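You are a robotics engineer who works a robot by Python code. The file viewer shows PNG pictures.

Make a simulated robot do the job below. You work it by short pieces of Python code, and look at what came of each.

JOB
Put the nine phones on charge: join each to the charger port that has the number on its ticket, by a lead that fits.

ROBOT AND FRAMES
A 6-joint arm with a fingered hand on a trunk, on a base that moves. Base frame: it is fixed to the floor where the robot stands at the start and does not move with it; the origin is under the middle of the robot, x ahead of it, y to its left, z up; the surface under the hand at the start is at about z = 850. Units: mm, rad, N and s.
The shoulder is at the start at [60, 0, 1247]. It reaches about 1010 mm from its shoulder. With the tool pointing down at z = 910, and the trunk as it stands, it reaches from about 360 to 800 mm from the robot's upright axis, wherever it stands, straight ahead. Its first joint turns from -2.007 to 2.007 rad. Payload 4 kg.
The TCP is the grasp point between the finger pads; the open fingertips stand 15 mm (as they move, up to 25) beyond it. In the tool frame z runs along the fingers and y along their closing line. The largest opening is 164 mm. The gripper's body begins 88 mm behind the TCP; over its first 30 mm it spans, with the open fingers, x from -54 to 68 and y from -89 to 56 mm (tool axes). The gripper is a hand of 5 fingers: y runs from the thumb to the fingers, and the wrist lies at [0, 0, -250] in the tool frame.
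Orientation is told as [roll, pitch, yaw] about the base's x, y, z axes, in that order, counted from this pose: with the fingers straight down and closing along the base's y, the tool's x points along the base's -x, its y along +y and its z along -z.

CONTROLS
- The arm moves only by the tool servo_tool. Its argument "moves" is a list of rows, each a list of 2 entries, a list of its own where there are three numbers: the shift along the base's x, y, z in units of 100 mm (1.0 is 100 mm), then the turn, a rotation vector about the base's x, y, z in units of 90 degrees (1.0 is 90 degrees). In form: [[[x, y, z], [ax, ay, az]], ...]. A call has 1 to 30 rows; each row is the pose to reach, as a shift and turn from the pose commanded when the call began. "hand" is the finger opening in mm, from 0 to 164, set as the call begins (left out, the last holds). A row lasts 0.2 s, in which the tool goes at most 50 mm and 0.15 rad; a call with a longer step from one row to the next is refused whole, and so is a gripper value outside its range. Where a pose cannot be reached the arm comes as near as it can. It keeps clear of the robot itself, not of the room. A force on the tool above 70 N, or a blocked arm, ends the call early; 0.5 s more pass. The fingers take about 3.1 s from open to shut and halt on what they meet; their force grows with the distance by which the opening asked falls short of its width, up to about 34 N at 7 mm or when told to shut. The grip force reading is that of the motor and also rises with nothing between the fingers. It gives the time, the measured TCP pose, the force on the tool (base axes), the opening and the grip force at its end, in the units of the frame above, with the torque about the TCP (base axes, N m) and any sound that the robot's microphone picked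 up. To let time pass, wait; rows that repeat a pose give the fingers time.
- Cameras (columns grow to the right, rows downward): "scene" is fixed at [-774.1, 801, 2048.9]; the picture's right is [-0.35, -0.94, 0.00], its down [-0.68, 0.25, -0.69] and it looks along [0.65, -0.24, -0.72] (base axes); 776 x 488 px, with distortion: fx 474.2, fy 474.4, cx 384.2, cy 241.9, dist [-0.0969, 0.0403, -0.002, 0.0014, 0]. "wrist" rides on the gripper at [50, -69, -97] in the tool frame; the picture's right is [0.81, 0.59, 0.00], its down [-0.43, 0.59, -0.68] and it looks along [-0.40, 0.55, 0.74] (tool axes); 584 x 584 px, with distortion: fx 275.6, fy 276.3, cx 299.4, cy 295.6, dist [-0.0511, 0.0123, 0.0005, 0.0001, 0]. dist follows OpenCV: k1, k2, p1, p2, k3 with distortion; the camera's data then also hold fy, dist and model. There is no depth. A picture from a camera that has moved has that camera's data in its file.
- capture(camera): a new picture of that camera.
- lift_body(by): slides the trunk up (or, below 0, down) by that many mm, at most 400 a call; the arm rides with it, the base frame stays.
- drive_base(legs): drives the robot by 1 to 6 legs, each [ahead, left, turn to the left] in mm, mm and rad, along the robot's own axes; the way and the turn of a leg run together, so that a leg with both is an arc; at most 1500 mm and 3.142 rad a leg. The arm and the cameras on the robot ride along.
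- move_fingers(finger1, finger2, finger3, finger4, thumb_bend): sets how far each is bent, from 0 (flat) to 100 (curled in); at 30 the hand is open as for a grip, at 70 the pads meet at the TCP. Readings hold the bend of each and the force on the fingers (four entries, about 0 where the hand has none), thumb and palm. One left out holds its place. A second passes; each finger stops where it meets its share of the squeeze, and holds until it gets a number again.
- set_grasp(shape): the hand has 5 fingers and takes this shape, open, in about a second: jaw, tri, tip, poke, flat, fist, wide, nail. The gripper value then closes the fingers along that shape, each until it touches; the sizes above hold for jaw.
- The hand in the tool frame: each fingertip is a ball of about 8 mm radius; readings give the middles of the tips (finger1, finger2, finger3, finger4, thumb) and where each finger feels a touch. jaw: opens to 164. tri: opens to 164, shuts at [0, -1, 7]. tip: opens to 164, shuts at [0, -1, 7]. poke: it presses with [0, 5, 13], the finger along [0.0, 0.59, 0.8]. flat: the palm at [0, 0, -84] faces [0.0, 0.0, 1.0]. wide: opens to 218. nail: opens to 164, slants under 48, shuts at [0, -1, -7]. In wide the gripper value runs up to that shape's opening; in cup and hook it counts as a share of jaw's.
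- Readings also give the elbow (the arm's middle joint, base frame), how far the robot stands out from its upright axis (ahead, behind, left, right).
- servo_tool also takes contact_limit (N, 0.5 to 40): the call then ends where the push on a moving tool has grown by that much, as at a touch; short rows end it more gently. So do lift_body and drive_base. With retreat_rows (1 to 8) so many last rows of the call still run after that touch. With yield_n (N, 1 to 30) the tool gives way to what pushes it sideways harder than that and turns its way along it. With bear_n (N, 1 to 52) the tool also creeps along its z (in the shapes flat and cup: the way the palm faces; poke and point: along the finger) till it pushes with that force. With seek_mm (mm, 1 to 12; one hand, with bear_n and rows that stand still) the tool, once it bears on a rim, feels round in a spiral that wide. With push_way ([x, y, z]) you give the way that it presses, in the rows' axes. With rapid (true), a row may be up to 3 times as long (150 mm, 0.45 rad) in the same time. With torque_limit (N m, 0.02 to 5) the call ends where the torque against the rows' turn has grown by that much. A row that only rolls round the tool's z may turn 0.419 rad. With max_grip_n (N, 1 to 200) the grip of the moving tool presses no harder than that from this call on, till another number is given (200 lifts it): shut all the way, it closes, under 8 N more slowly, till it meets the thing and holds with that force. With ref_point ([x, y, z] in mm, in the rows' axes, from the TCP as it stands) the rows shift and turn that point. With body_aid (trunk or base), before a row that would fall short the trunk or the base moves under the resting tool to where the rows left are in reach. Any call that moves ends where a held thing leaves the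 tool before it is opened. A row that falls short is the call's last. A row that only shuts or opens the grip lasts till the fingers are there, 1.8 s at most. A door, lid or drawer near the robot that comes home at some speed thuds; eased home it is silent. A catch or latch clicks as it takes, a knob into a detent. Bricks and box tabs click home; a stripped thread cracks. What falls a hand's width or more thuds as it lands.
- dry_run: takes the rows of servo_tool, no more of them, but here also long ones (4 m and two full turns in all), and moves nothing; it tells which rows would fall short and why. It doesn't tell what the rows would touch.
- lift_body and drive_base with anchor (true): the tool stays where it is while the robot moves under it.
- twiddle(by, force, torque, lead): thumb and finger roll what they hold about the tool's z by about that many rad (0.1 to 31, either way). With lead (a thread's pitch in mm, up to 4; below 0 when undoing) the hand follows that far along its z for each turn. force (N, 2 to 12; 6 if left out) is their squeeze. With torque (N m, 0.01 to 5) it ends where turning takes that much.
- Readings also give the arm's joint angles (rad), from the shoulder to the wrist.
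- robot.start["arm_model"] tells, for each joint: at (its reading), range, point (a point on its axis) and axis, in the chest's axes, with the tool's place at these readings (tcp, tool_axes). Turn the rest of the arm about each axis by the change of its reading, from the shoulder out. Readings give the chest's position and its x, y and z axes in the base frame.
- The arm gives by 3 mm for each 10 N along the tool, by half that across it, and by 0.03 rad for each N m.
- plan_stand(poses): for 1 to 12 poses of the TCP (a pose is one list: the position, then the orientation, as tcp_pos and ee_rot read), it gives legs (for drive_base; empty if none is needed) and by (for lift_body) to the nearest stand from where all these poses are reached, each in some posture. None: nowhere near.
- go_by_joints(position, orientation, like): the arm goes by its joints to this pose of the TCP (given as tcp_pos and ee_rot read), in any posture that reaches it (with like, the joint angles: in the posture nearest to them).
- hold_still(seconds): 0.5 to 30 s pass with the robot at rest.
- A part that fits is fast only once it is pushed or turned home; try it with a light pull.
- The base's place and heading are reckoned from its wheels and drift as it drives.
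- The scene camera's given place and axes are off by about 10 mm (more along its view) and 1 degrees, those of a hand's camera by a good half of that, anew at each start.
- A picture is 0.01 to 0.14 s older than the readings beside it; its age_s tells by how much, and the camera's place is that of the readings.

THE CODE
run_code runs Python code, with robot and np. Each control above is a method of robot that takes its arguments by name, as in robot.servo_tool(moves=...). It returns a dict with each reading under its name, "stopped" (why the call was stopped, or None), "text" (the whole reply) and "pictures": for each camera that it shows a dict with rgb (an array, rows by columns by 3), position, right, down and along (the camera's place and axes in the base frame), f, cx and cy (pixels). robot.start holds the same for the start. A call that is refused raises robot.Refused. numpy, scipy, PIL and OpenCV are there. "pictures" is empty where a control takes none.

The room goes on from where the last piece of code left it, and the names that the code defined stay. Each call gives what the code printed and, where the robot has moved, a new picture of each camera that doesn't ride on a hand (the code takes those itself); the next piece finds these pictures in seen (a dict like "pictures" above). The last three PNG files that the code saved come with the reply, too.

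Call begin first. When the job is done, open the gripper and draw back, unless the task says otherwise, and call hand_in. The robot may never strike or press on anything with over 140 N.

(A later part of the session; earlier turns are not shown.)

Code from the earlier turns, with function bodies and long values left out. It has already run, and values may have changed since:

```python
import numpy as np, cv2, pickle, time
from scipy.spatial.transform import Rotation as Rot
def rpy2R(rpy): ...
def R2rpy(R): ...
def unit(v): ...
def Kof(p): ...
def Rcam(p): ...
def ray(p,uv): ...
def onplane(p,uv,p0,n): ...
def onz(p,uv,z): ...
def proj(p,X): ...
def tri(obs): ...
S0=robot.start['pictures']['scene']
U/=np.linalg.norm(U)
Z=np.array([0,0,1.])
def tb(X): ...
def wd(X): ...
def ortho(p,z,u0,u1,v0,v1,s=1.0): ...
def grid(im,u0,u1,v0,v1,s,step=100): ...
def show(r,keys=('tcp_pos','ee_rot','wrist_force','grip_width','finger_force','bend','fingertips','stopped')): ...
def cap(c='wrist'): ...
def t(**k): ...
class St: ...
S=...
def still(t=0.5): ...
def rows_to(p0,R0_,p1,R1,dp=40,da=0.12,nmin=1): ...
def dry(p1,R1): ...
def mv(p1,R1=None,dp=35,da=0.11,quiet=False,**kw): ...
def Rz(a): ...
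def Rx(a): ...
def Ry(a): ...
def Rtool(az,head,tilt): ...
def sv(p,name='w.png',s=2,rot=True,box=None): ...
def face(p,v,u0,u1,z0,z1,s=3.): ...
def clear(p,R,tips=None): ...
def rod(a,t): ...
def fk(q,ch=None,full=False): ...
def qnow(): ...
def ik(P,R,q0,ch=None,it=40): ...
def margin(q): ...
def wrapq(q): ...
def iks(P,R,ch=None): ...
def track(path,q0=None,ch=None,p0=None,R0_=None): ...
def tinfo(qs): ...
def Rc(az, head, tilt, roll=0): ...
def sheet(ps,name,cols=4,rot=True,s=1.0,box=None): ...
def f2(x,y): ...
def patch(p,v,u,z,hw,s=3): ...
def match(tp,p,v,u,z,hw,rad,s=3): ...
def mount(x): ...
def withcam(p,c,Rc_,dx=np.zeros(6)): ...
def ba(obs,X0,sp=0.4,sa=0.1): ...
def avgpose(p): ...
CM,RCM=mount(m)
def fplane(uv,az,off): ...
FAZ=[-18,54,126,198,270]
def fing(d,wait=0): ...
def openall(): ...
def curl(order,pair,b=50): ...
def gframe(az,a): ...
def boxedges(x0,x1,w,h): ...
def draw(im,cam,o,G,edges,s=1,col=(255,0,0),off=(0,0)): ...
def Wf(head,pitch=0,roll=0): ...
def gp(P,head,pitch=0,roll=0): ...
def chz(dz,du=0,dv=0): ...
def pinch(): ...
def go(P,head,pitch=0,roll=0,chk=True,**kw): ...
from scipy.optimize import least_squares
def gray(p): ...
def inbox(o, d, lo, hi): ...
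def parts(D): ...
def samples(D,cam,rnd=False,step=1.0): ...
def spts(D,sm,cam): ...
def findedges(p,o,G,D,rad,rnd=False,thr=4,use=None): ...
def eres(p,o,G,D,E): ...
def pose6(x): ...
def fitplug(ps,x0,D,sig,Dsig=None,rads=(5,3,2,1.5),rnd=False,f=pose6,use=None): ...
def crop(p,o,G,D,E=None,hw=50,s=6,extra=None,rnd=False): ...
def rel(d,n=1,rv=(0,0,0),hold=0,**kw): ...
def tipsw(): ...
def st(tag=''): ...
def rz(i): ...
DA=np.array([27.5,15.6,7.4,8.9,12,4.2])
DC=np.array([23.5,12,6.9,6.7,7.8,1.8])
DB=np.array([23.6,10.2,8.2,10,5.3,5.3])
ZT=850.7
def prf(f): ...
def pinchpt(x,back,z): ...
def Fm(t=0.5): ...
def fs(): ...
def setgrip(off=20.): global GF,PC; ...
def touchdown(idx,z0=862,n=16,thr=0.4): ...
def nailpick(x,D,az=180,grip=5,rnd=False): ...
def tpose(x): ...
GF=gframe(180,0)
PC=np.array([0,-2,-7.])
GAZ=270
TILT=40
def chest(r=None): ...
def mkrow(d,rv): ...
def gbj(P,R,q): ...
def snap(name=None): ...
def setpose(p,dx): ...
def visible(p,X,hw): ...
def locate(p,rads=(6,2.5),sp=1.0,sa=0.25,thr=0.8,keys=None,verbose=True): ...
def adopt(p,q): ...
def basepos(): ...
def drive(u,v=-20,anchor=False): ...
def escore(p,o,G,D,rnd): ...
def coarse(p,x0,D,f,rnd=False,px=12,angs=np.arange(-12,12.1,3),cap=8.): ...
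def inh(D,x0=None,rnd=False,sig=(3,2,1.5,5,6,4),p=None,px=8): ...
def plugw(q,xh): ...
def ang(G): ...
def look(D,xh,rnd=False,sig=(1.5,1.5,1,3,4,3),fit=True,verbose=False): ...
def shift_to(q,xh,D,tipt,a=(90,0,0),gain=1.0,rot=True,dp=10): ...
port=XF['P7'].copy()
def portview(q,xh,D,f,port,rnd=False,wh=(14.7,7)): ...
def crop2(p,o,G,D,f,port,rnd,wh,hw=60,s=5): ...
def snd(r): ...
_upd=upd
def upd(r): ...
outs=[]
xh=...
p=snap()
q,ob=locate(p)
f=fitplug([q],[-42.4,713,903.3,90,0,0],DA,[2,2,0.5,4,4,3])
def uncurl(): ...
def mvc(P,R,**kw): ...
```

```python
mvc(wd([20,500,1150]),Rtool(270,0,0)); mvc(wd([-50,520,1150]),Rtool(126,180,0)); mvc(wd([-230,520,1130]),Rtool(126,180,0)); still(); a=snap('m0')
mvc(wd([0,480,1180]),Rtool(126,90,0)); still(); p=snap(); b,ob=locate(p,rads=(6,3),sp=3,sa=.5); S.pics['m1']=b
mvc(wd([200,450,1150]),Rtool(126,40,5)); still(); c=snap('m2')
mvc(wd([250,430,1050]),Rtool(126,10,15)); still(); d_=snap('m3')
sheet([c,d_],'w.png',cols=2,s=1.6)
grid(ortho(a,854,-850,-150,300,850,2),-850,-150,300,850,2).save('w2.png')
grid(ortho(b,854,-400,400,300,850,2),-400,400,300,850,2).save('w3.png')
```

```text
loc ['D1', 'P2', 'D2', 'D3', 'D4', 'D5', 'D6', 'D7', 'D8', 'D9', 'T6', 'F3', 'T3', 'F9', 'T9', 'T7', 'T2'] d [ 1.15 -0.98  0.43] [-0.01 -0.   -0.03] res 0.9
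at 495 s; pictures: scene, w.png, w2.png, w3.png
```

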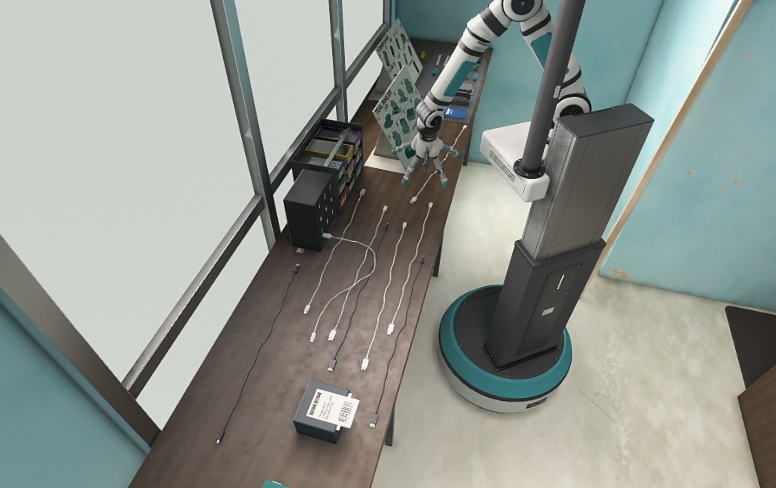

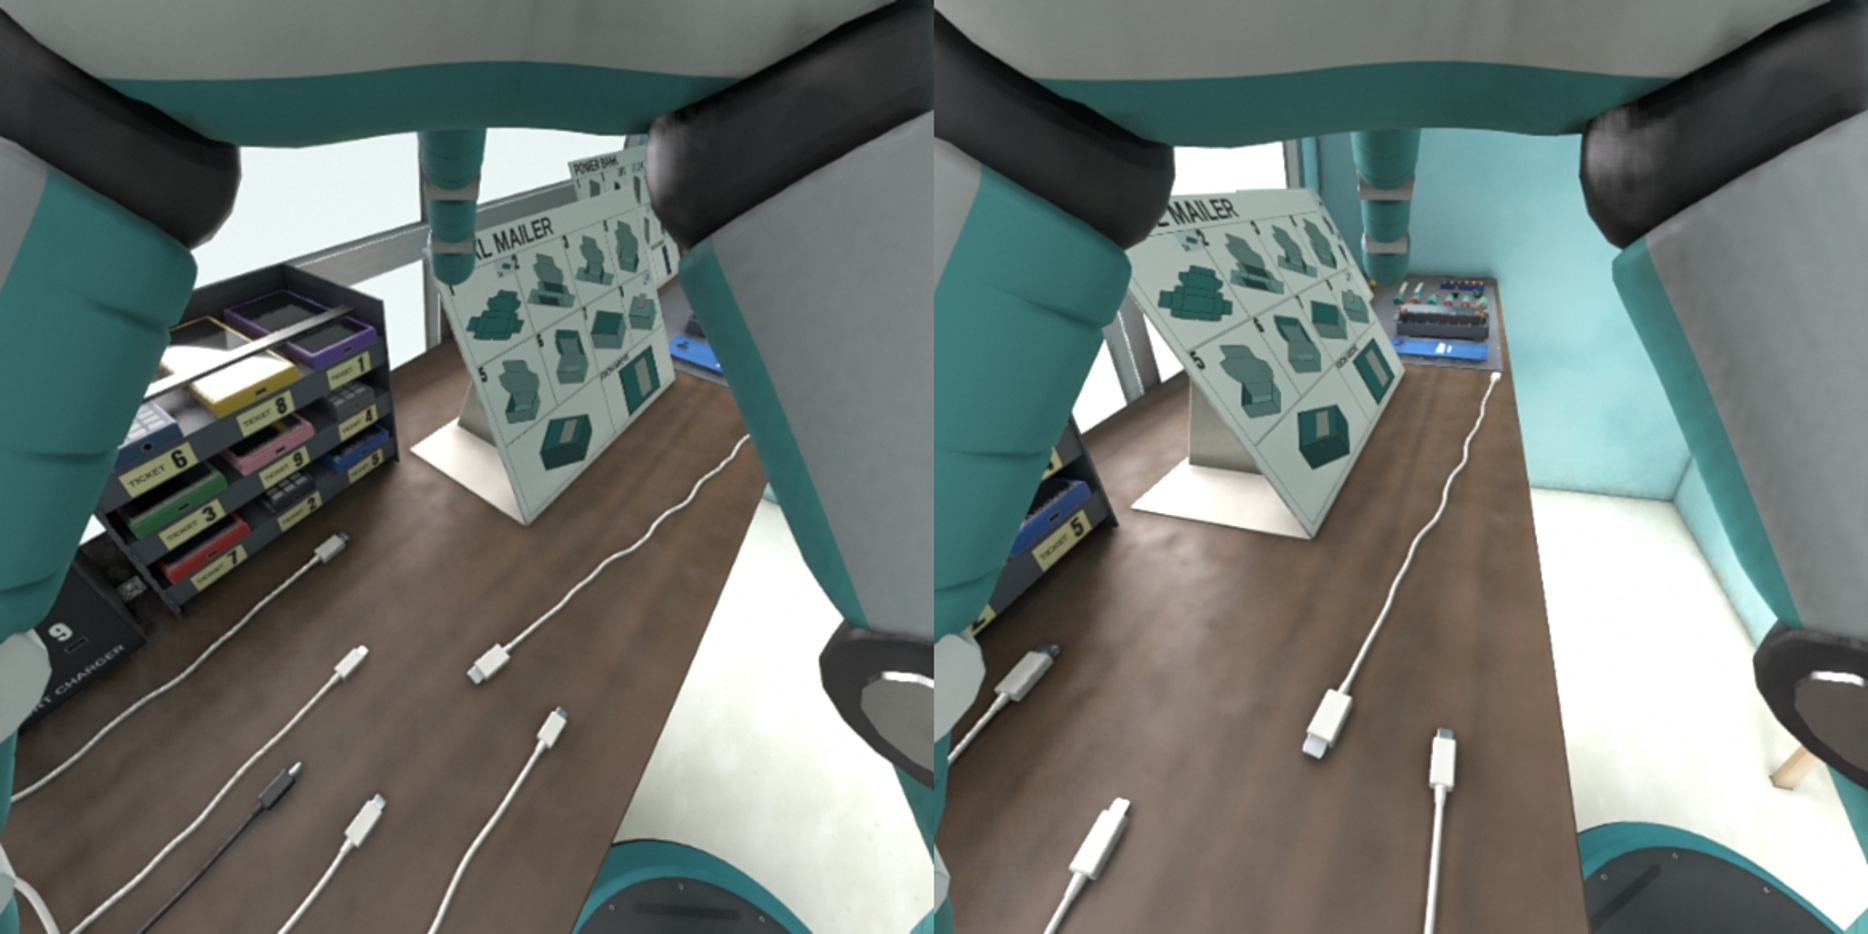

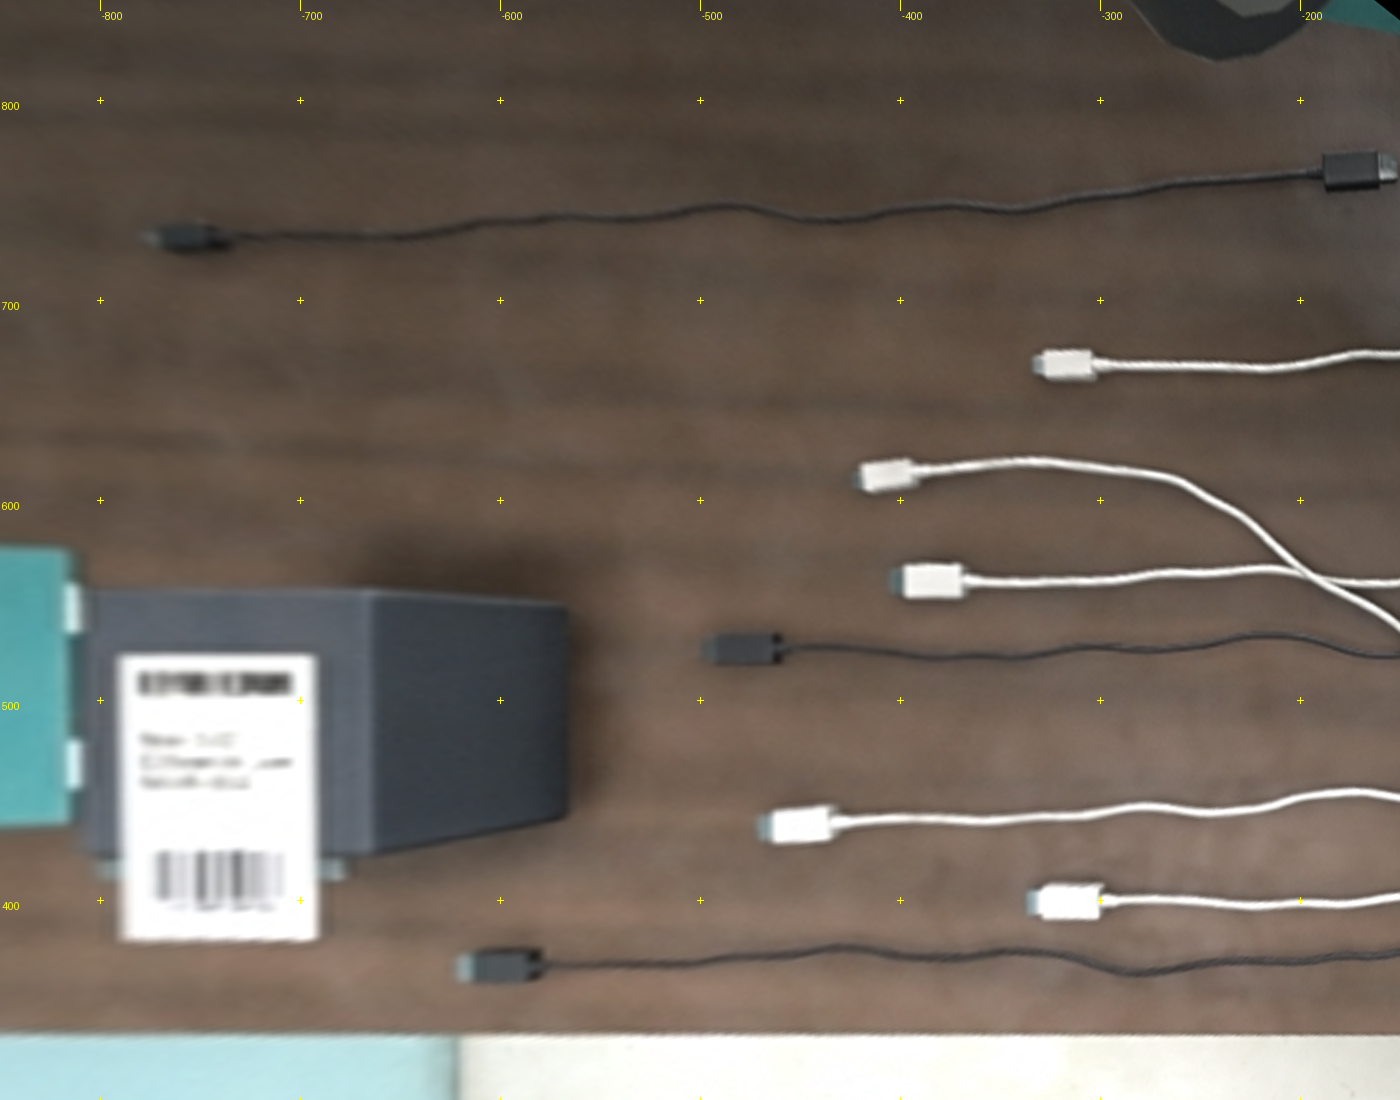

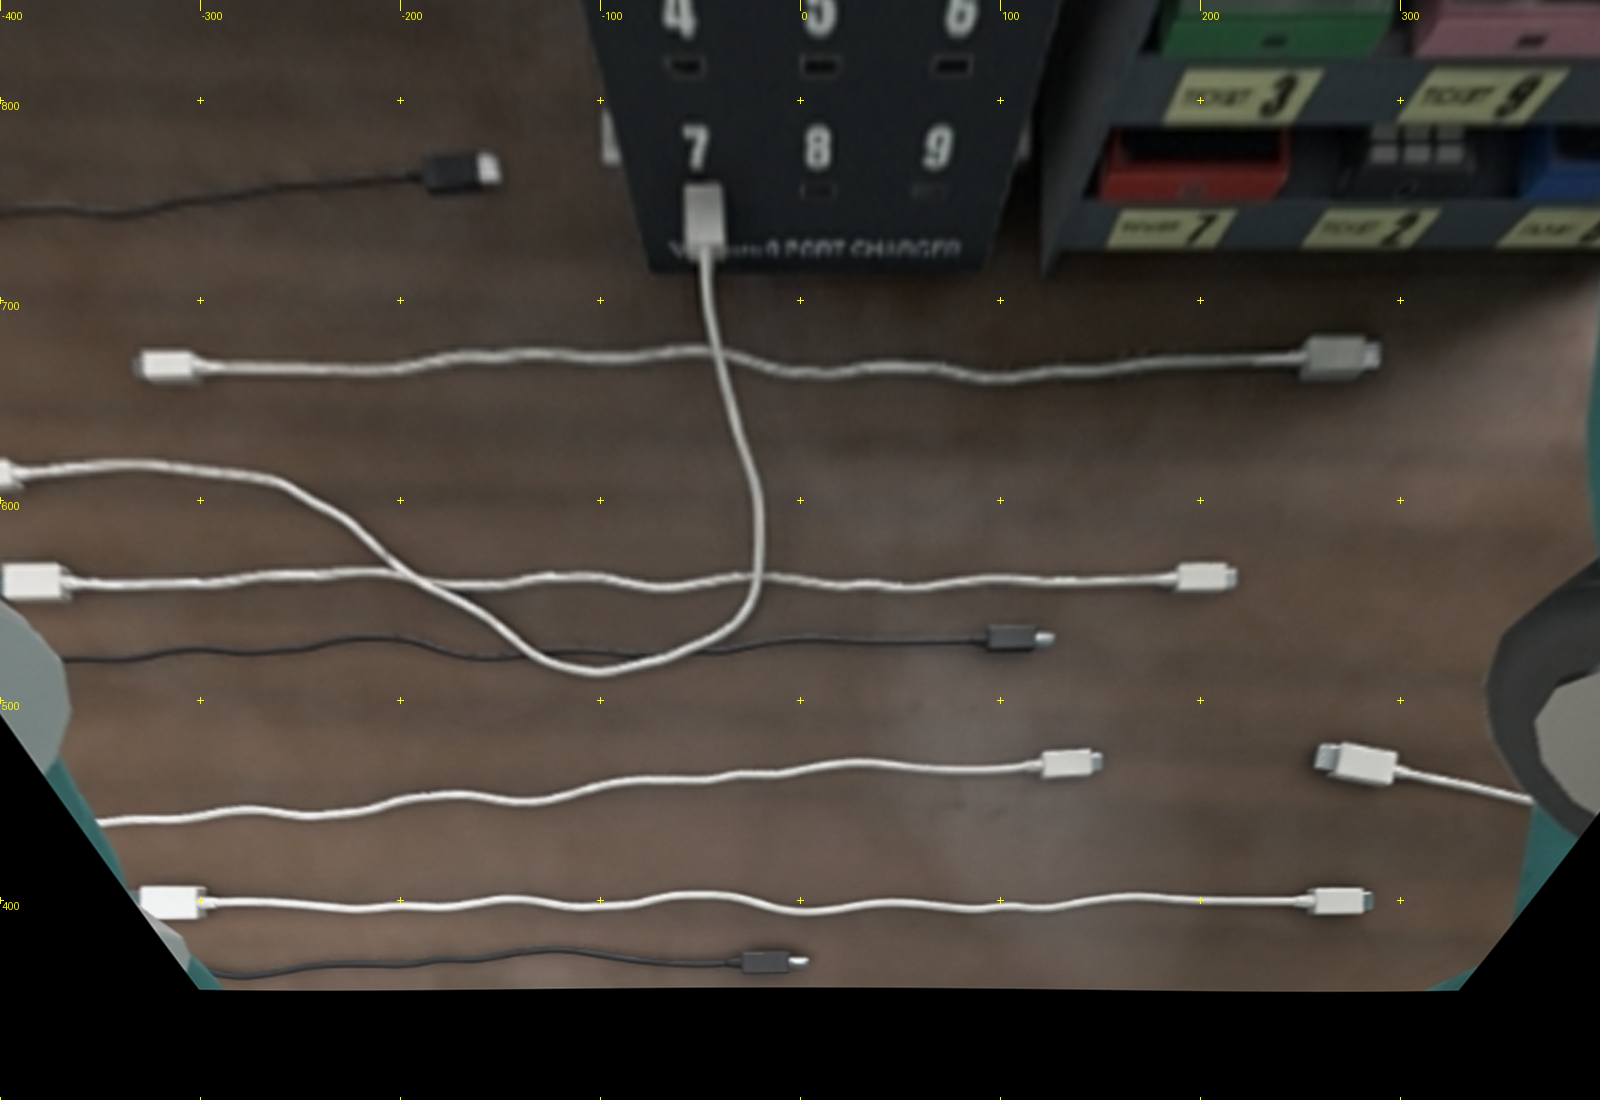

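```python
cor=[((-317,667),(614,617)),((-383,560),(662,675)),((-477,526),(665,727)),((-449,437),(730,728)),((-314,399),(781,656)),((-596,367),(748,838)),((-757,731),(443,870)),((-173,765),(592,537)),((267,671),(725,384)),((189,559),(769,421)),((105,531),(772,453)),((133,469),(809,451)),((268,400),(861,410)),((-18,369),(845,520)),((283,468),(827,401))]
Xs=wd([[a,b,856] for (a,b),_ in cor]); uv=(np.array([c[1] for c in cor])+.5)/2-.5
def scam(d,p=None):
    q=dict(p or S0); q['position']=S0['position']+d[:3]; q['right'],q['down'],q['along']=(Rot.from_rotvec(d[3:]/100).as_matrix()@Rcam(S0)).T; return q
s=least_squares(lambda d: np.r_[(proj(scam(d),Xs)-uv).ravel()/.5,d[:3]/15,d[3:]/2],np.zeros(6)); SD=s.x; print(SD,np.abs(s.fun[:-6]).max()*.5)
def top(name='s.png',u0=-600,u1=600,s=1.4):
    p=scam(SD,cap('scene')); im=ortho(p,854,u0,u1,300,830,s); im=np.clip((im/255.)**0.7*270,0,255).astype(np.uint8)
    grid(im,u0,u1,300,830,s).save(name); return p
top()
un=lambda x,y,k=0: (583-((x-934*k)+.5)/1.6+.5,583-(y+.5)/1.6+.5)
print(tb(tri([(c,un(528,524)),(d_,un(1312,538,1))])[0]), tb(tri([(c,un(412,450)),(d_,un(1133,507,1))])[0]),tb(tri([(c,un(675,380)),(d_,un(1404,372,1))])[0]))
print(tb(onplane(c,[un(432,250),un(470,365),un(505,445)],wd([432,0,0]),U)))
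print(tb(tri([(c,un(483,374)),(d_,un(1198,360,1))])[0]))
print(tb(onz(d_,[un(1495,378,1),un(1490,370,1)],854)))
```

```text
[15.83 10.72 14.56 -1.15 -0.01  0.7 ] 2.79485598489498
[433.34 530.78 847.95] [430.43 709.64 859.34] [861.88 510.08 844.38]
[[ 432.    666.39 1115.77]
 [ 432.    619.81 1018.71]
 [ 432.    570.63  944.19]]
[ 443.34  612.27 1006.47]
[[840.65 360.29 854.  ]
 [875.33 367.72 854.  ]]
at 495 s; pictures: s.png
```

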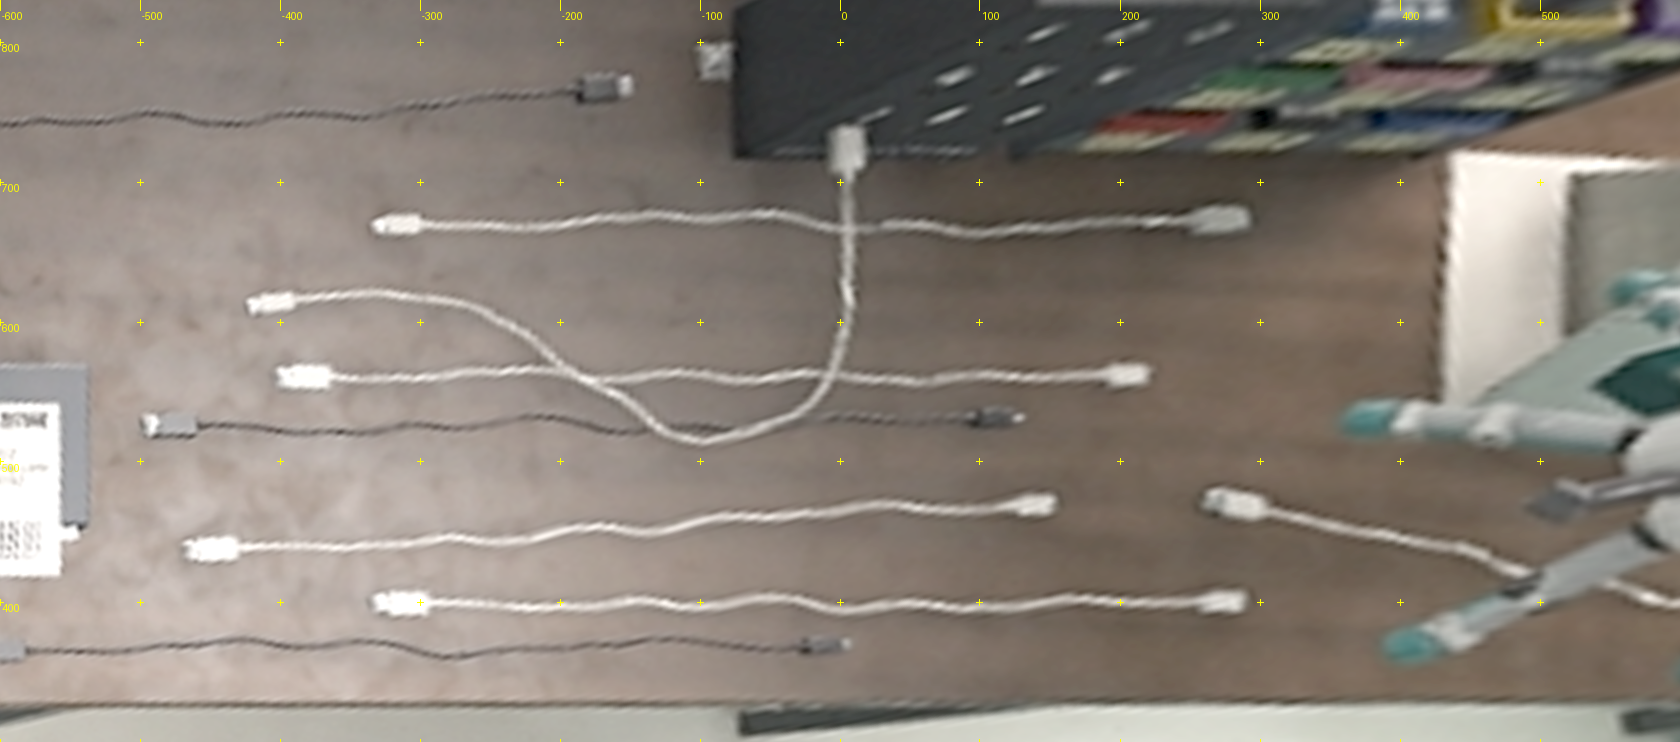

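```python
def fitw(p,x0,D,rnd=False,px=12,dang=12,sig=(3,3,0,5,0,0),fix=None):
    x1,sc=coarse(p,x0,D,pose6,rnd,px=px,angs=np.arange(-dang,dang+.1,3))
    f=fitplug([p],x1,D,sig,rnd=rnd,rads=(2.5,2,1.5)); f['sc']=sc
    f['im']=crop(p,*pose6(f['x']),D,f['E'][0],hw=50,s=4,rnd=rnd)
    print('fit',f['x'],'n',f['n'],'med %.2f sc %.2f'%(f['med'],sc)); return f
KIND={'A':(DA,False,16.,854.6),'C':(DC,False,12.4,854.4),'B':(DB,True,11.,855.0)}
def setnail(w):
    rel((0,0,0),1,max_grip_n=200)
    if max(S.r['bend'])>75 and S.r['shape']=='fingers': uncurl()
    upd(robot.set_grasp(shape='nail')); rel((0,0,0),1,hold=5,hand=w+11)
def nailframe(az):
    global GAZ,TILT,GF,PC
    GAZ=az;TILT=0;GF=gframe(az,0);PC=np.array([0,-2,-7.])
def pinchframe():
    global GAZ,TILT
    GAZ=270;TILT=40;setgrip(4.8)
def front(c,head,kind):
    D=KIND[kind][0]; h=np.radians(head); return np.array([c[0]+D[0]/2*np.cos(h),c[1]+D[0]/2*np.sin(h),KIND[kind][3],head,0,0])
def nailhover(x,kind,zs=(940,)):
    D,rnd,w,zc=KIND[kind]; back=D[0]/2+0.3
    for z in zs: go(pinchpt(x,back,z),x[3])
    go(pinchpt(x,back,900),x[3]); still(); f=fitw(snap(),x,D,rnd,px=14,dang=15); return f
def nailgrab(x,kind,grip=6):
    D,rnd,w,zc=KIND[kind]; back=D[0]/2+0.3; ims=[]
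    go(pinchpt(x,back,874),x[3]); still(); f=fitw(snap(),x,D,rnd,px=4,dang=3); ims.append(f['im'])
    if np.linalg.norm(f['x'][:2]-x[:2])<4: x=f['x']
    go(pinchpt(x,back,865),x[3])
    rel((0,0,-11),11,contact_limit=2.5); print('down',pinch(),S.r['finger forces'])
    if pinch()[2]>860.3 and max(S.r['finger forces'])<0.3:
        rel((0,0,-(pinch()[2]-855)),6,contact_limit=2.5); print('down',pinch(),S.r['finger forces'])
    rel((0,0,0),1,hold=7,hand=0,max_grip_n=grip,bear_n=3); print('grip',S.r['grip_width'],S.r['finger forces'])
    rel((0,0,24),3,hold=1); print('up',S.r['grip_width'],S.r['finger forces'],S.r['stopped'])
    fing({0:0,3:0}); f=inh(D,[back,0,-2.5,0,0,0],rnd,sig=(2,1,1,4,4,4),px=5); ims.append(f['im'])
    return f['x'],ims
setnail(12.4); nailframe(0)
mvc(wd([200,480,1100]),Rtool(0,-130,0)) if False else None
print(qnow(),tinfo(track([gp((150,500,1100),-120),gp((100,520,1100),-174)])))
```

```text
[-1.13  0.48  2.23 -0.57  0.5   1.46] {'margin': 0.34, 'step': 0.08, 'end': array([-1.25,  0.59,  1.82,  0.  ,  0.73,  0.21])}
at 500 s; pictures: scene
```

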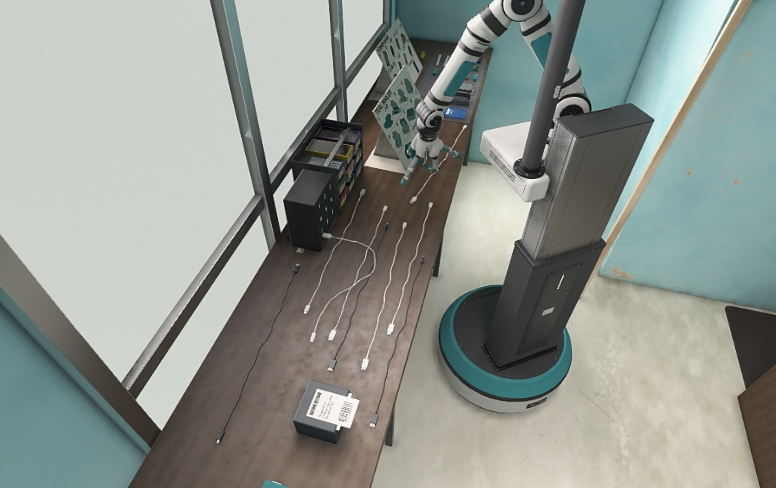

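```python
def handpts():
    tp=np.array(S.r['fingertips']); P=[];Rr=[]
    for i in range(5):
        e=np.array([np.cos(np.radians(FAZ[i])),np.sin(np.radians(FAZ[i])),0]); b=S.r['bend'][i]
        pr=np.interp(b,[0,30,61,67,80,100],[80,70,57,51,44,38]); pz=np.interp(b,[0,30,61,100],[-50,-43,-36,-36])
        pip=e*pr+Z*pz; P+=[tp[i],pip,(tp[i]+pip)/2+e*4,e*43-88*Z,e*43-120*Z]; Rr+=[9,10,10,13,13]
    P+=[CM+[3,-4,-4],[0,0,-170],[0,0,-210],[0,0,-250]]; Rr+=[16,45,45,55]
    return np.array(P),np.array(Rr,float)
def boxd(X,lo,hi): 
    d=np.maximum(np.array(lo)-X,X-np.array(hi)); return np.linalg.norm(np.maximum(d,0),axis=1)+np.minimum(d.max(1),0)
SA=np.array([531,850.]);SB=np.array([690,1160.])
def obst(X):
    w=X[:,1:]-SA; e=SB-SA; t=np.clip(w@e/(e@e),0,1); dp=np.linalg.norm(w-t[:,None]*e,axis=1)
    sg=np.hypot(dp,np.maximum(431-X[:,0],0))
    return dict(rack=boxd(X,[-78,713,800],[413,880,1066]),sign=np.minimum(sg,boxd(X,[480,660,800],[860,760,1080])),printer=boxd(X,[-690,400,800],[-562,552,925]),table=X[:,2]-851,window=900-X[:,1])
def clearq(qs,ch=None):
    P,Rr=handpts(); out={}
    for q in qs:
        p,R,ps,ax=fk(q,ch,True); X=tb(np.vstack([p+P@R.T,[ps[4]+(ps[2]-ps[4])*t for t in(.25,.5,.75,1)]])); r=np.r_[Rr,55,55,60,65]
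        for k,v in obst(X).items(): out[k]=min(out.get(k,1e9),float((v-r).min().round()))
    return out
def sol(P,R,ch=None):
    c=[q for q in iks(P,R,ch) if q[4]>0]
    if not c or margin(c[0])<0.03: raise RuntimeError('no pose %s'%c)
    return c[0]
def gq(P,R,minc=25,step=0.09):
    q0=qnow(); q1=sol(P,R); n=int(max(2,np.abs(q1-q0).max()/0.03)); qs=np.linspace(q0,q1,n+1)
    c=clearq(qs)
    if min(c.values())<minc: raise RuntimeError('clear %s'%c)
    ps=[fk(q) for q in qs]; sel=[0]
    for i in range(1,n+1):
        j=sel[-1]
        if np.linalg.norm(ps[i][0]-ps[j][0])>38 or np.linalg.norm(Rot.from_matrix(ps[i][1]@ps[j][1].T).as_rotvec())>0.12: sel.append(i-1 if i-1>j else i)
    if sel[-1]!=n: sel.append(n)
    for a in range(0,len(sel)-1,18):
        s=sel[a:a+19]; p0,r0=ps[s[0]]
        r=upd(robot.servo_tool(moves=[mkrow(ps[i][0]-p0,Rot.from_matrix(ps[i][1]@r0.T).as_rotvec()) for i in s[1:]]))
        if r['stopped']: raise RuntimeError(r['stopped'])
    return mv(P,R,quiet=True)
def go(P,head,pitch=0,roll=0,minc=-3,**kw):
    p,R=gp(P,head,pitch,roll); qs=track([(p,R)]); ti=tinfo(qs)
    if ti=='no ik' or ti['margin']<0.03 or ti['step']>0.45: raise RuntimeError('path %s'%ti)
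    c=clearq(qs); c.pop('table')
    if min(c.values())<minc: raise RuntimeError('clear %s'%c)
    kw.setdefault('quiet',True); r=mv(p,R,**kw)
    if r['stopped'] and 'contact_limit' not in kw: raise RuntimeError(r['stopped'])
    return r
def trunk(dz):
    by=1246+dz-S.r['chest position'][2]
    if abs(by)>15: upd(robot.lift_body(by=float(by),anchor=True))
mv(wd([200,450,1120]),S.R); gq(*gp((100,520,1120),-174)); drive(-150); trunk(50)
x=front((-406,613),186,'C'); go(pinchpt(x,12,1000),x[3]); f=nailhover(x,'C'); x=f['x']
sheet([f['im']],'w.png',cols=1,rot=False); sv(S.last,'w2.png',1.2,False)
```

```text
at [ 198.23  449.9  1121.7 ] err [ 1.77  0.1  -1.7 ] [ 0.   -0.   -0.06] q [-1.24  0.36  0.    2.14 -0.41  0.71  1.38] F [-0.27 -0.82  0.6 ]
base (array([-151.78,  -24.13,    0.  ]), np.float64(0.0030006425056988586)) None
fit [-417.12  609.84  854.4   186.29    0.      0.  ] n 52 med 0.16 sc 0.59
at 512 s; pictures: scene, w.png, w2.png
```

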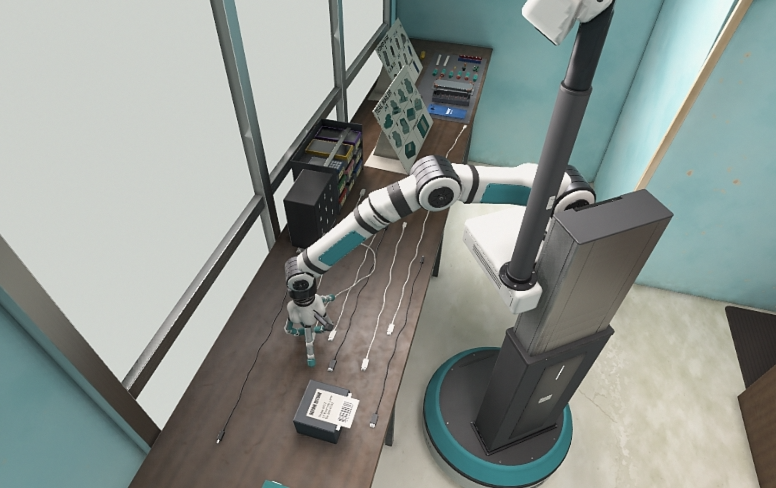

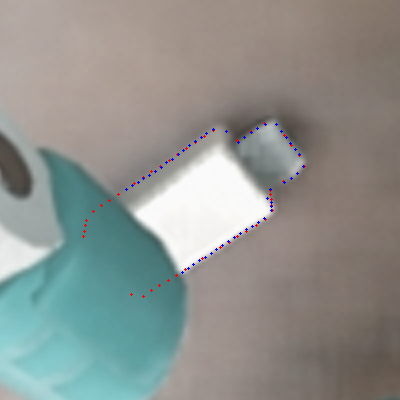

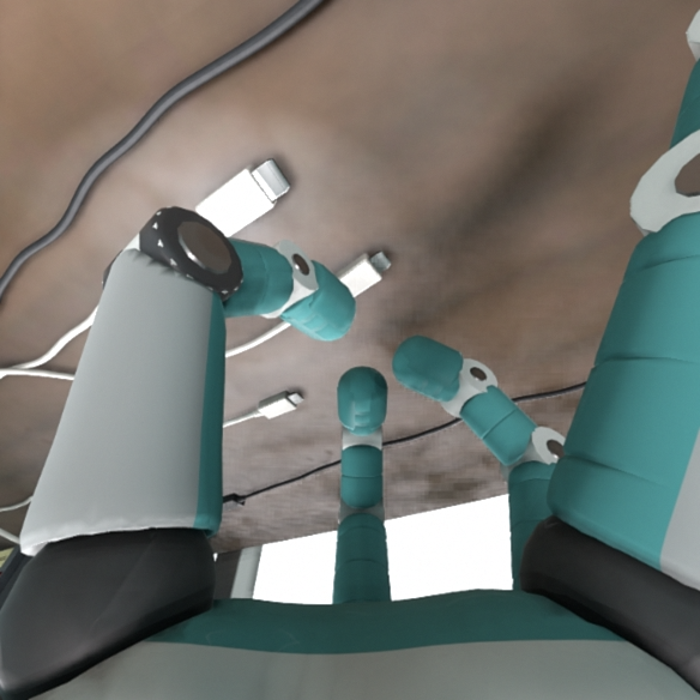

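```python
xh,ims_=nailgrab(x,'C'); sheet(ims_[:1],'w.png',cols=1,rot=False); sheet(ims_[1:],'w2.png',cols=1,rot=False)
```

```text
fit [-417.25  609.44  854.4   187.28    0.      0.  ] n 52 med 0.14 sc 0.69
down [-405.43  609.07  857.01] [0.1, 0.7, 0.0, 0.0, 0.1, 0.0]
grip 12.9 [2.1, 2.8, 2.5, 2.7, 5.9, 0.1]
up 12.5 [0.1, 3.0, 2.3, 0.0, 5.5, 0.0] None
x [11.69 -0.68 -2.56  0.48  2.71  1.69] sd [0.28 0.49 0.8  1.16 1.27 2.74] n 20 med 0.09
at 521 s; pictures: scene, w.png, w2.png
```

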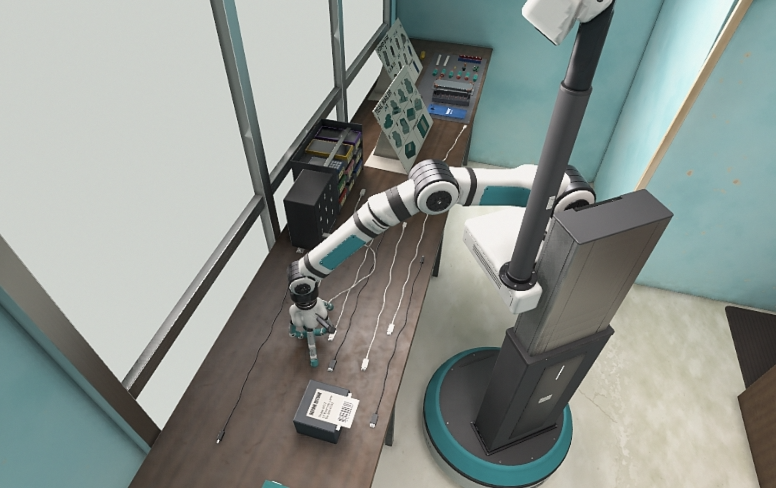

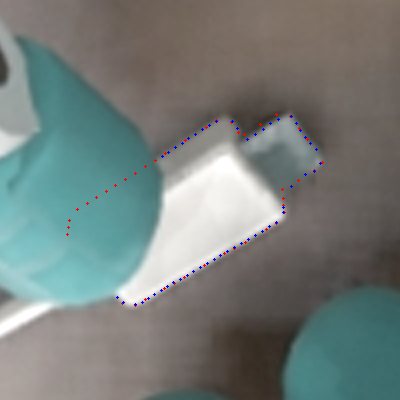

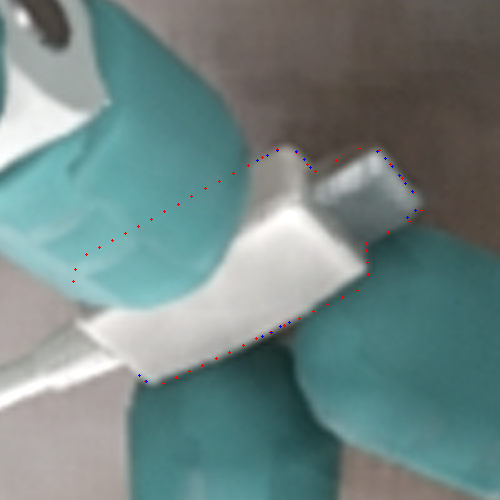

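```python
rel((0,0,0),1,max_grip_n=12)
go((-380,590,1000),190); go((-350,540,1080),205); go((-230,450,1120),240); drive(30); go((-20,430,1120),290); drive(300,anchor=True); st()
go((100,450,1000),345); go((133,469,905),355); still(); p=snap(); q,ob=locate(p,rads=(10,3),sp=6,sa=1); 
if len(ob)>2: adopt(p,q); p=snap()
f=fitw(p,front((133,469),2,'C'),DC); xc=f['x']; f2_=inh(DC,xh,p=p,px=3); xh=f2_['x']
sheet([f['im']],'w.png',cols=1,rot=False); sv(p,'w2.png',1.2,False); top()
```

```text
base (array([ 31.45, -24.65,   0.  ]), np.float64(-0.006999357494301141)) None
base (array([300.86, -17.46,   0.  ]), np.float64(-0.005999357494301142)) None
 pinch [ -16.1   430.43 1119.31] F [-0.09 -0.56  0.4 ] ff [0.0, 2.9, 2.1, 0.0, 5.2, 0.0] bend [14.0, 73.0, 73.0, 12.0, 62.0] stop None 
no features
fit [149.28 466.83 854.4    1.99   0.     0.  ] n 72 med 0.16 sc 0.97
x [11.44 -0.61 -2.24 -3.25  4.73  3.42] sd [0.4  0.74 1.09 1.18 1.52 2.74] n 22 med 0.19
at 540 s; pictures: scene, w.png, w2.png, s.png
```

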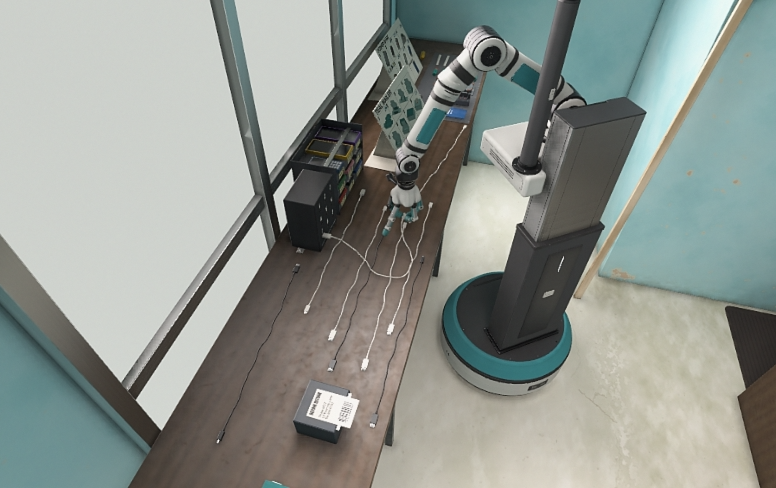

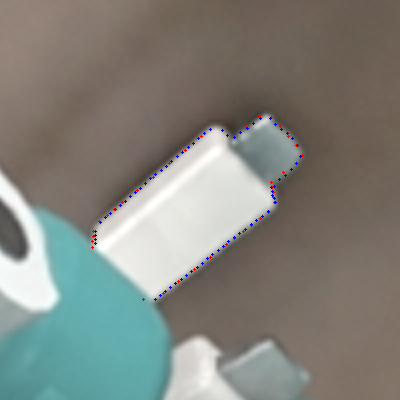

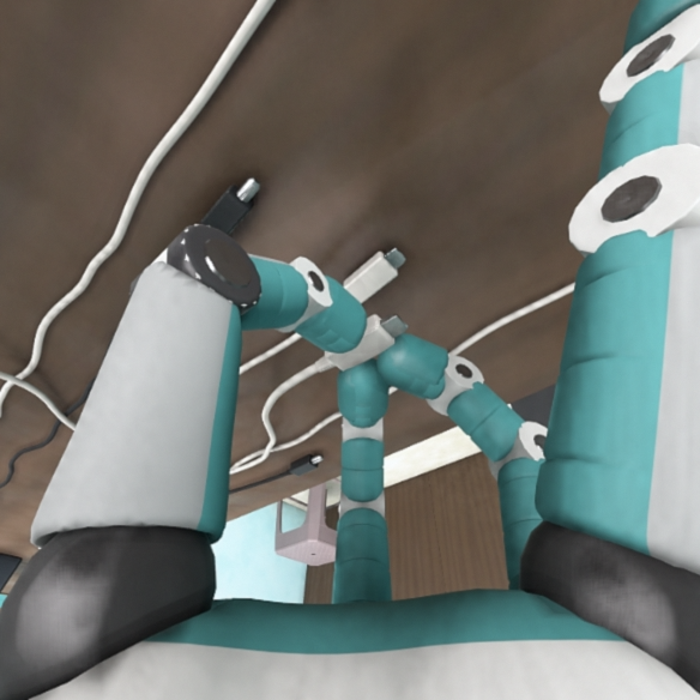

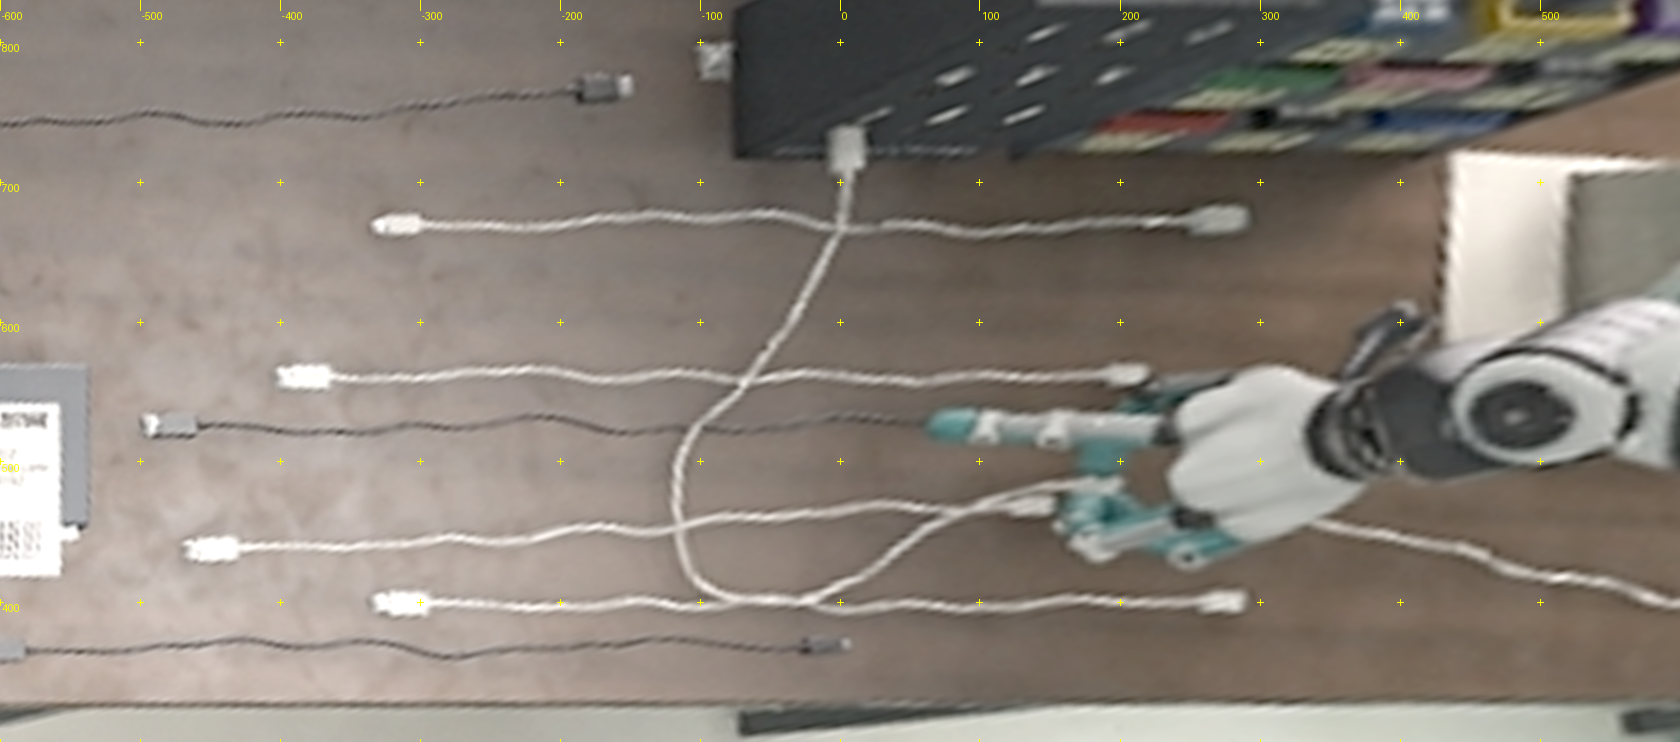

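```python
HT={'A':8.,'C':7.4,'B':9.}
def place_on(xc,pk,xh,kind,head,fwd=0.):
    D,rnd,w,_=KIND[kind]; Dp=KIND[pk][0]
    def tgt(xc,z):
        c=pinchpt(xc,Dp[0]/2,z); h=np.radians(head); fw=np.array([np.cos(h),np.sin(h),0]); lf=np.array([-fw[1],fw[0],0])
        o=c+fw*(D[0]/2+fwd)       # wanted front of upper plug
        return o-fw*xh[0]-lf*xh[1],o
    zc=ZT+HT[pk]+HT[kind]/2
    go(tgt(xc,890)[0],head); still(); f=fitw(snap(),xc,Dp,KIND[pk][1],px=3,dang=3)
    if f['n']>25 and np.linalg.norm(f['x'][:2]-xc[:2])<3: xc=f['x']
    P,o=tgt(xc,zc+2.5+5); go(P,head); still(); snap(); e=P-pinch(); e[2]=0
    if np.linalg.norm(e)>0.9: rel(e,1,hold=1)
    rel((0,0,-8),16,contact_limit=2); print('placed at',pinch(),'want z',zc+2.5,S.r['stopped'] is not None)
    if pinch()[2]>zc+2.5+1.3: rel((0,0,-(pinch()[2]-zc-2.0)),4,contact_limit=2); print('again',pinch())
    rel((0,0,0),1,hold=4,hand=w+12); rel((0,0,25),3); still(); p=snap()
    x=np.array([o[0],o[1],zc,head,0,0]); f=fitw(p,x,D,rnd,px=6,dang=9,sig=(3,3,1,5,3,3)); return f,xc
f,xc=place_on(xc,'C',np.r_[11.6,-0.6,-2.5,0,0,0],'C',8); x=f['x']
sheet([f['im']],'w.png',cols=1,rot=False,s=1.5)
```

```text
fit [148.52 465.94 854.4    0.86   0.     0.  ] n 50 med 0.13 sc 0.70
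placed at [137.39 466.62 864.6 ] want z 864.3000000000001 True
fit [144.67 466.81 861.67   9.73   0.6    0.16] n 31 med 0.66 sc 0.38
at 549 s; pictures: scene, w.png
```

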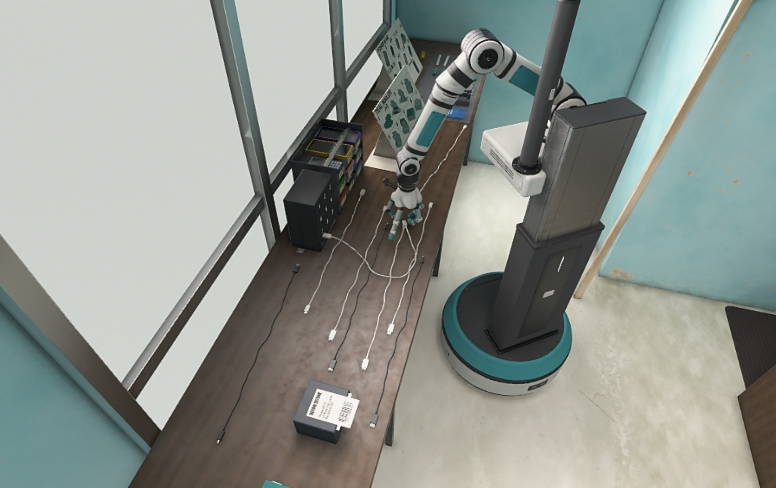

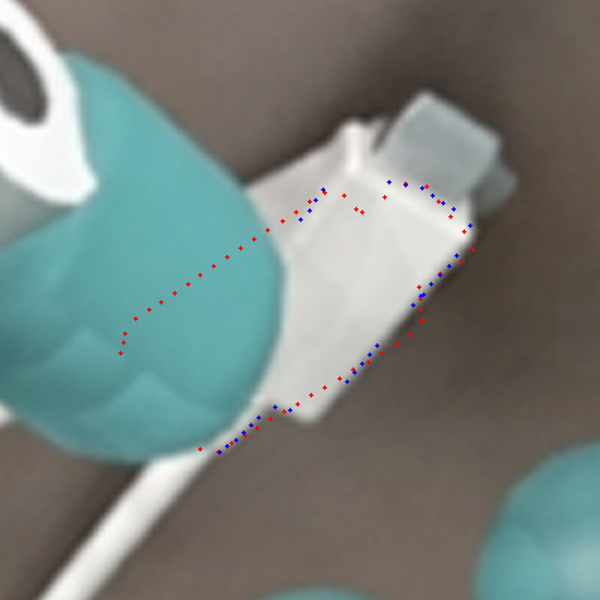

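```python
def setpinch(b=61):
    rel((0,0,0),1,max_grip_n=200)
    upd(robot.set_grasp(shape='jaw')); fing({i:45 for i in range(5)},0.5); curl([4,2,1],(0,3)); fing({0:b,3:b},0.5); pinchframe(); print(S.r['bend'])
rel((0,0,110),4); setpinch()
gq(*gp((120,469,1000),10)); go((133,469,890),15); still(); p=snap()
x0=np.array([152,470,861.8,20,0,0]); f=fitw(p,x0,DC,px=10,dang=15,sig=(3,3,1,5,3,3)); sheet([f['im']],'w.png',cols=1,rot=False,s=1.5)
```

```text
[61.0, 80.0, 90.0, 61.0, 100.0]
fit [148.47 471.74 862.55  28.66   0.73  -2.19] n 65 med 0.22 sc 0.71
at 569 s; pictures: scene, w.png
```

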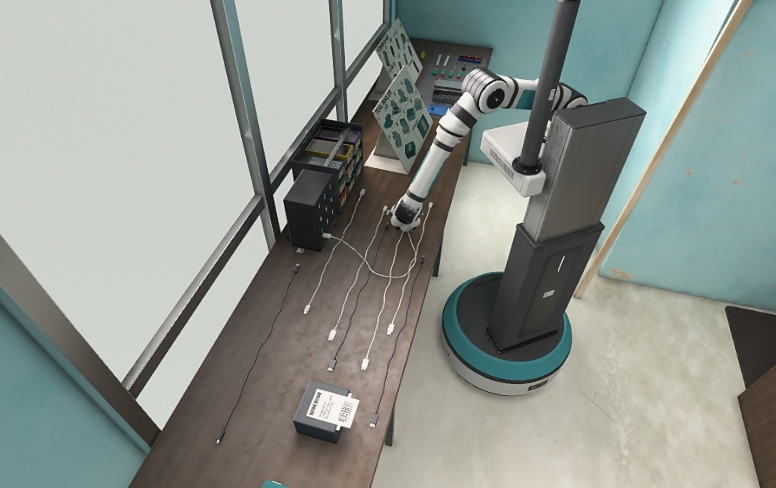

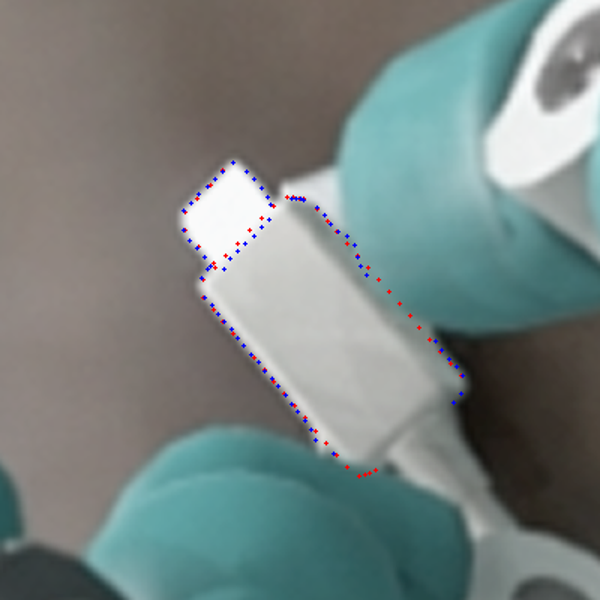

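```python
def settle(P,head,tol=0.6,n=4):
    for k in range(n):
        still(); snap(); e=np.array(P)-pinch()
        if np.abs(e).max()<tol: break
        rel(e*0.8,1,hold=1)
    return e
def pinchgrab(x,kind,back,dz=-0.6):
    D,rnd,w,_=KIND[kind]; ims=[]
    b=np.interp((w/2+7+5.5)/0.951,[12.1,20.2,28.7],[68,64,60]); fing({0:b,3:b})
    go(pinchpt(x,back,x[2]+12),x[3]); still(); f=fitw(snap(),x,D,rnd,px=3,dang=3,sig=(3,3,0,5,0,0)); ims.append(f['im']); x=f['x']
    P=pinchpt(x,back,x[2]+dz); go(P+[0,0,4],x[3]); settle(P+[0,0,4],x[3],0.8,2); rel((0,0,-3),3,hold=1); e=settle(P,x[3]); print('err',e,S.r['finger forces'])
    rel((0,0,0),1,max_grip_n=6)
    b=np.interp((w/2+7+1.5)/0.951,[12.1,20.2,28.7],[68,64,60]); fing({0:b,3:b}); fing({0:74,3:74},1); st('closed')
    rel((0,0,8),4,hold=1); still(); st('lift'); f=inh(D,[back,0,-dz,0,0,0],rnd,px=5); ims.append(cv2.resize(f['im'],(400,400)))
    return f['x'],ims
def squeeze(D,xh,rnd=False,gs=(12,22,200)):
    for g in gs:
        rel((0,0,0),1,max_grip_n=g); fing({0:76,3:76},1)
    print(S.r['finger forces'],rz(0),rz(3),S.r.get('touch')); return inh(D,xh,rnd,px=8)
x=f['x'].copy(); x[2]=861.9; x[4:]=0
xh,ims_=pinchgrab(x,'C',15.5); sheet(ims_,'w.png',cols=2,rot=False,s=1.5)
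```

```text
fit [148.79 472.15 861.9   29.33   0.     0.  ] n 59 med 0.22 sc 0.65
err [-0.09  0.23  0.13] [0.0, 0.0, 0.1, 0.0, 0.1, 0.1]
closed pinch [135.64 464.36 861.25] F [0.44 0.21 1.55] ff [1.6, 0.0, 0.0, 1.8, 0.0, 0.1] bend [67.0, 79.0, 89.0, 67.0, 100.0] stop None 
lift pinch [135.32 464.64 869.33] F [-0.25  0.15 -0.22] ff [1.1, 0.1, 0.0, 1.1, 0.0, 0.1] bend [67.0, 79.0, 89.0, 67.0, 100.0] stop None 
x [14.08  0.43  0.17  5.97 -0.96  0.75] sd [0.36 0.41 1.   0.98 2.02 2.51] n 37 med 0.12
at 583 s; pictures: scene, w.png
```

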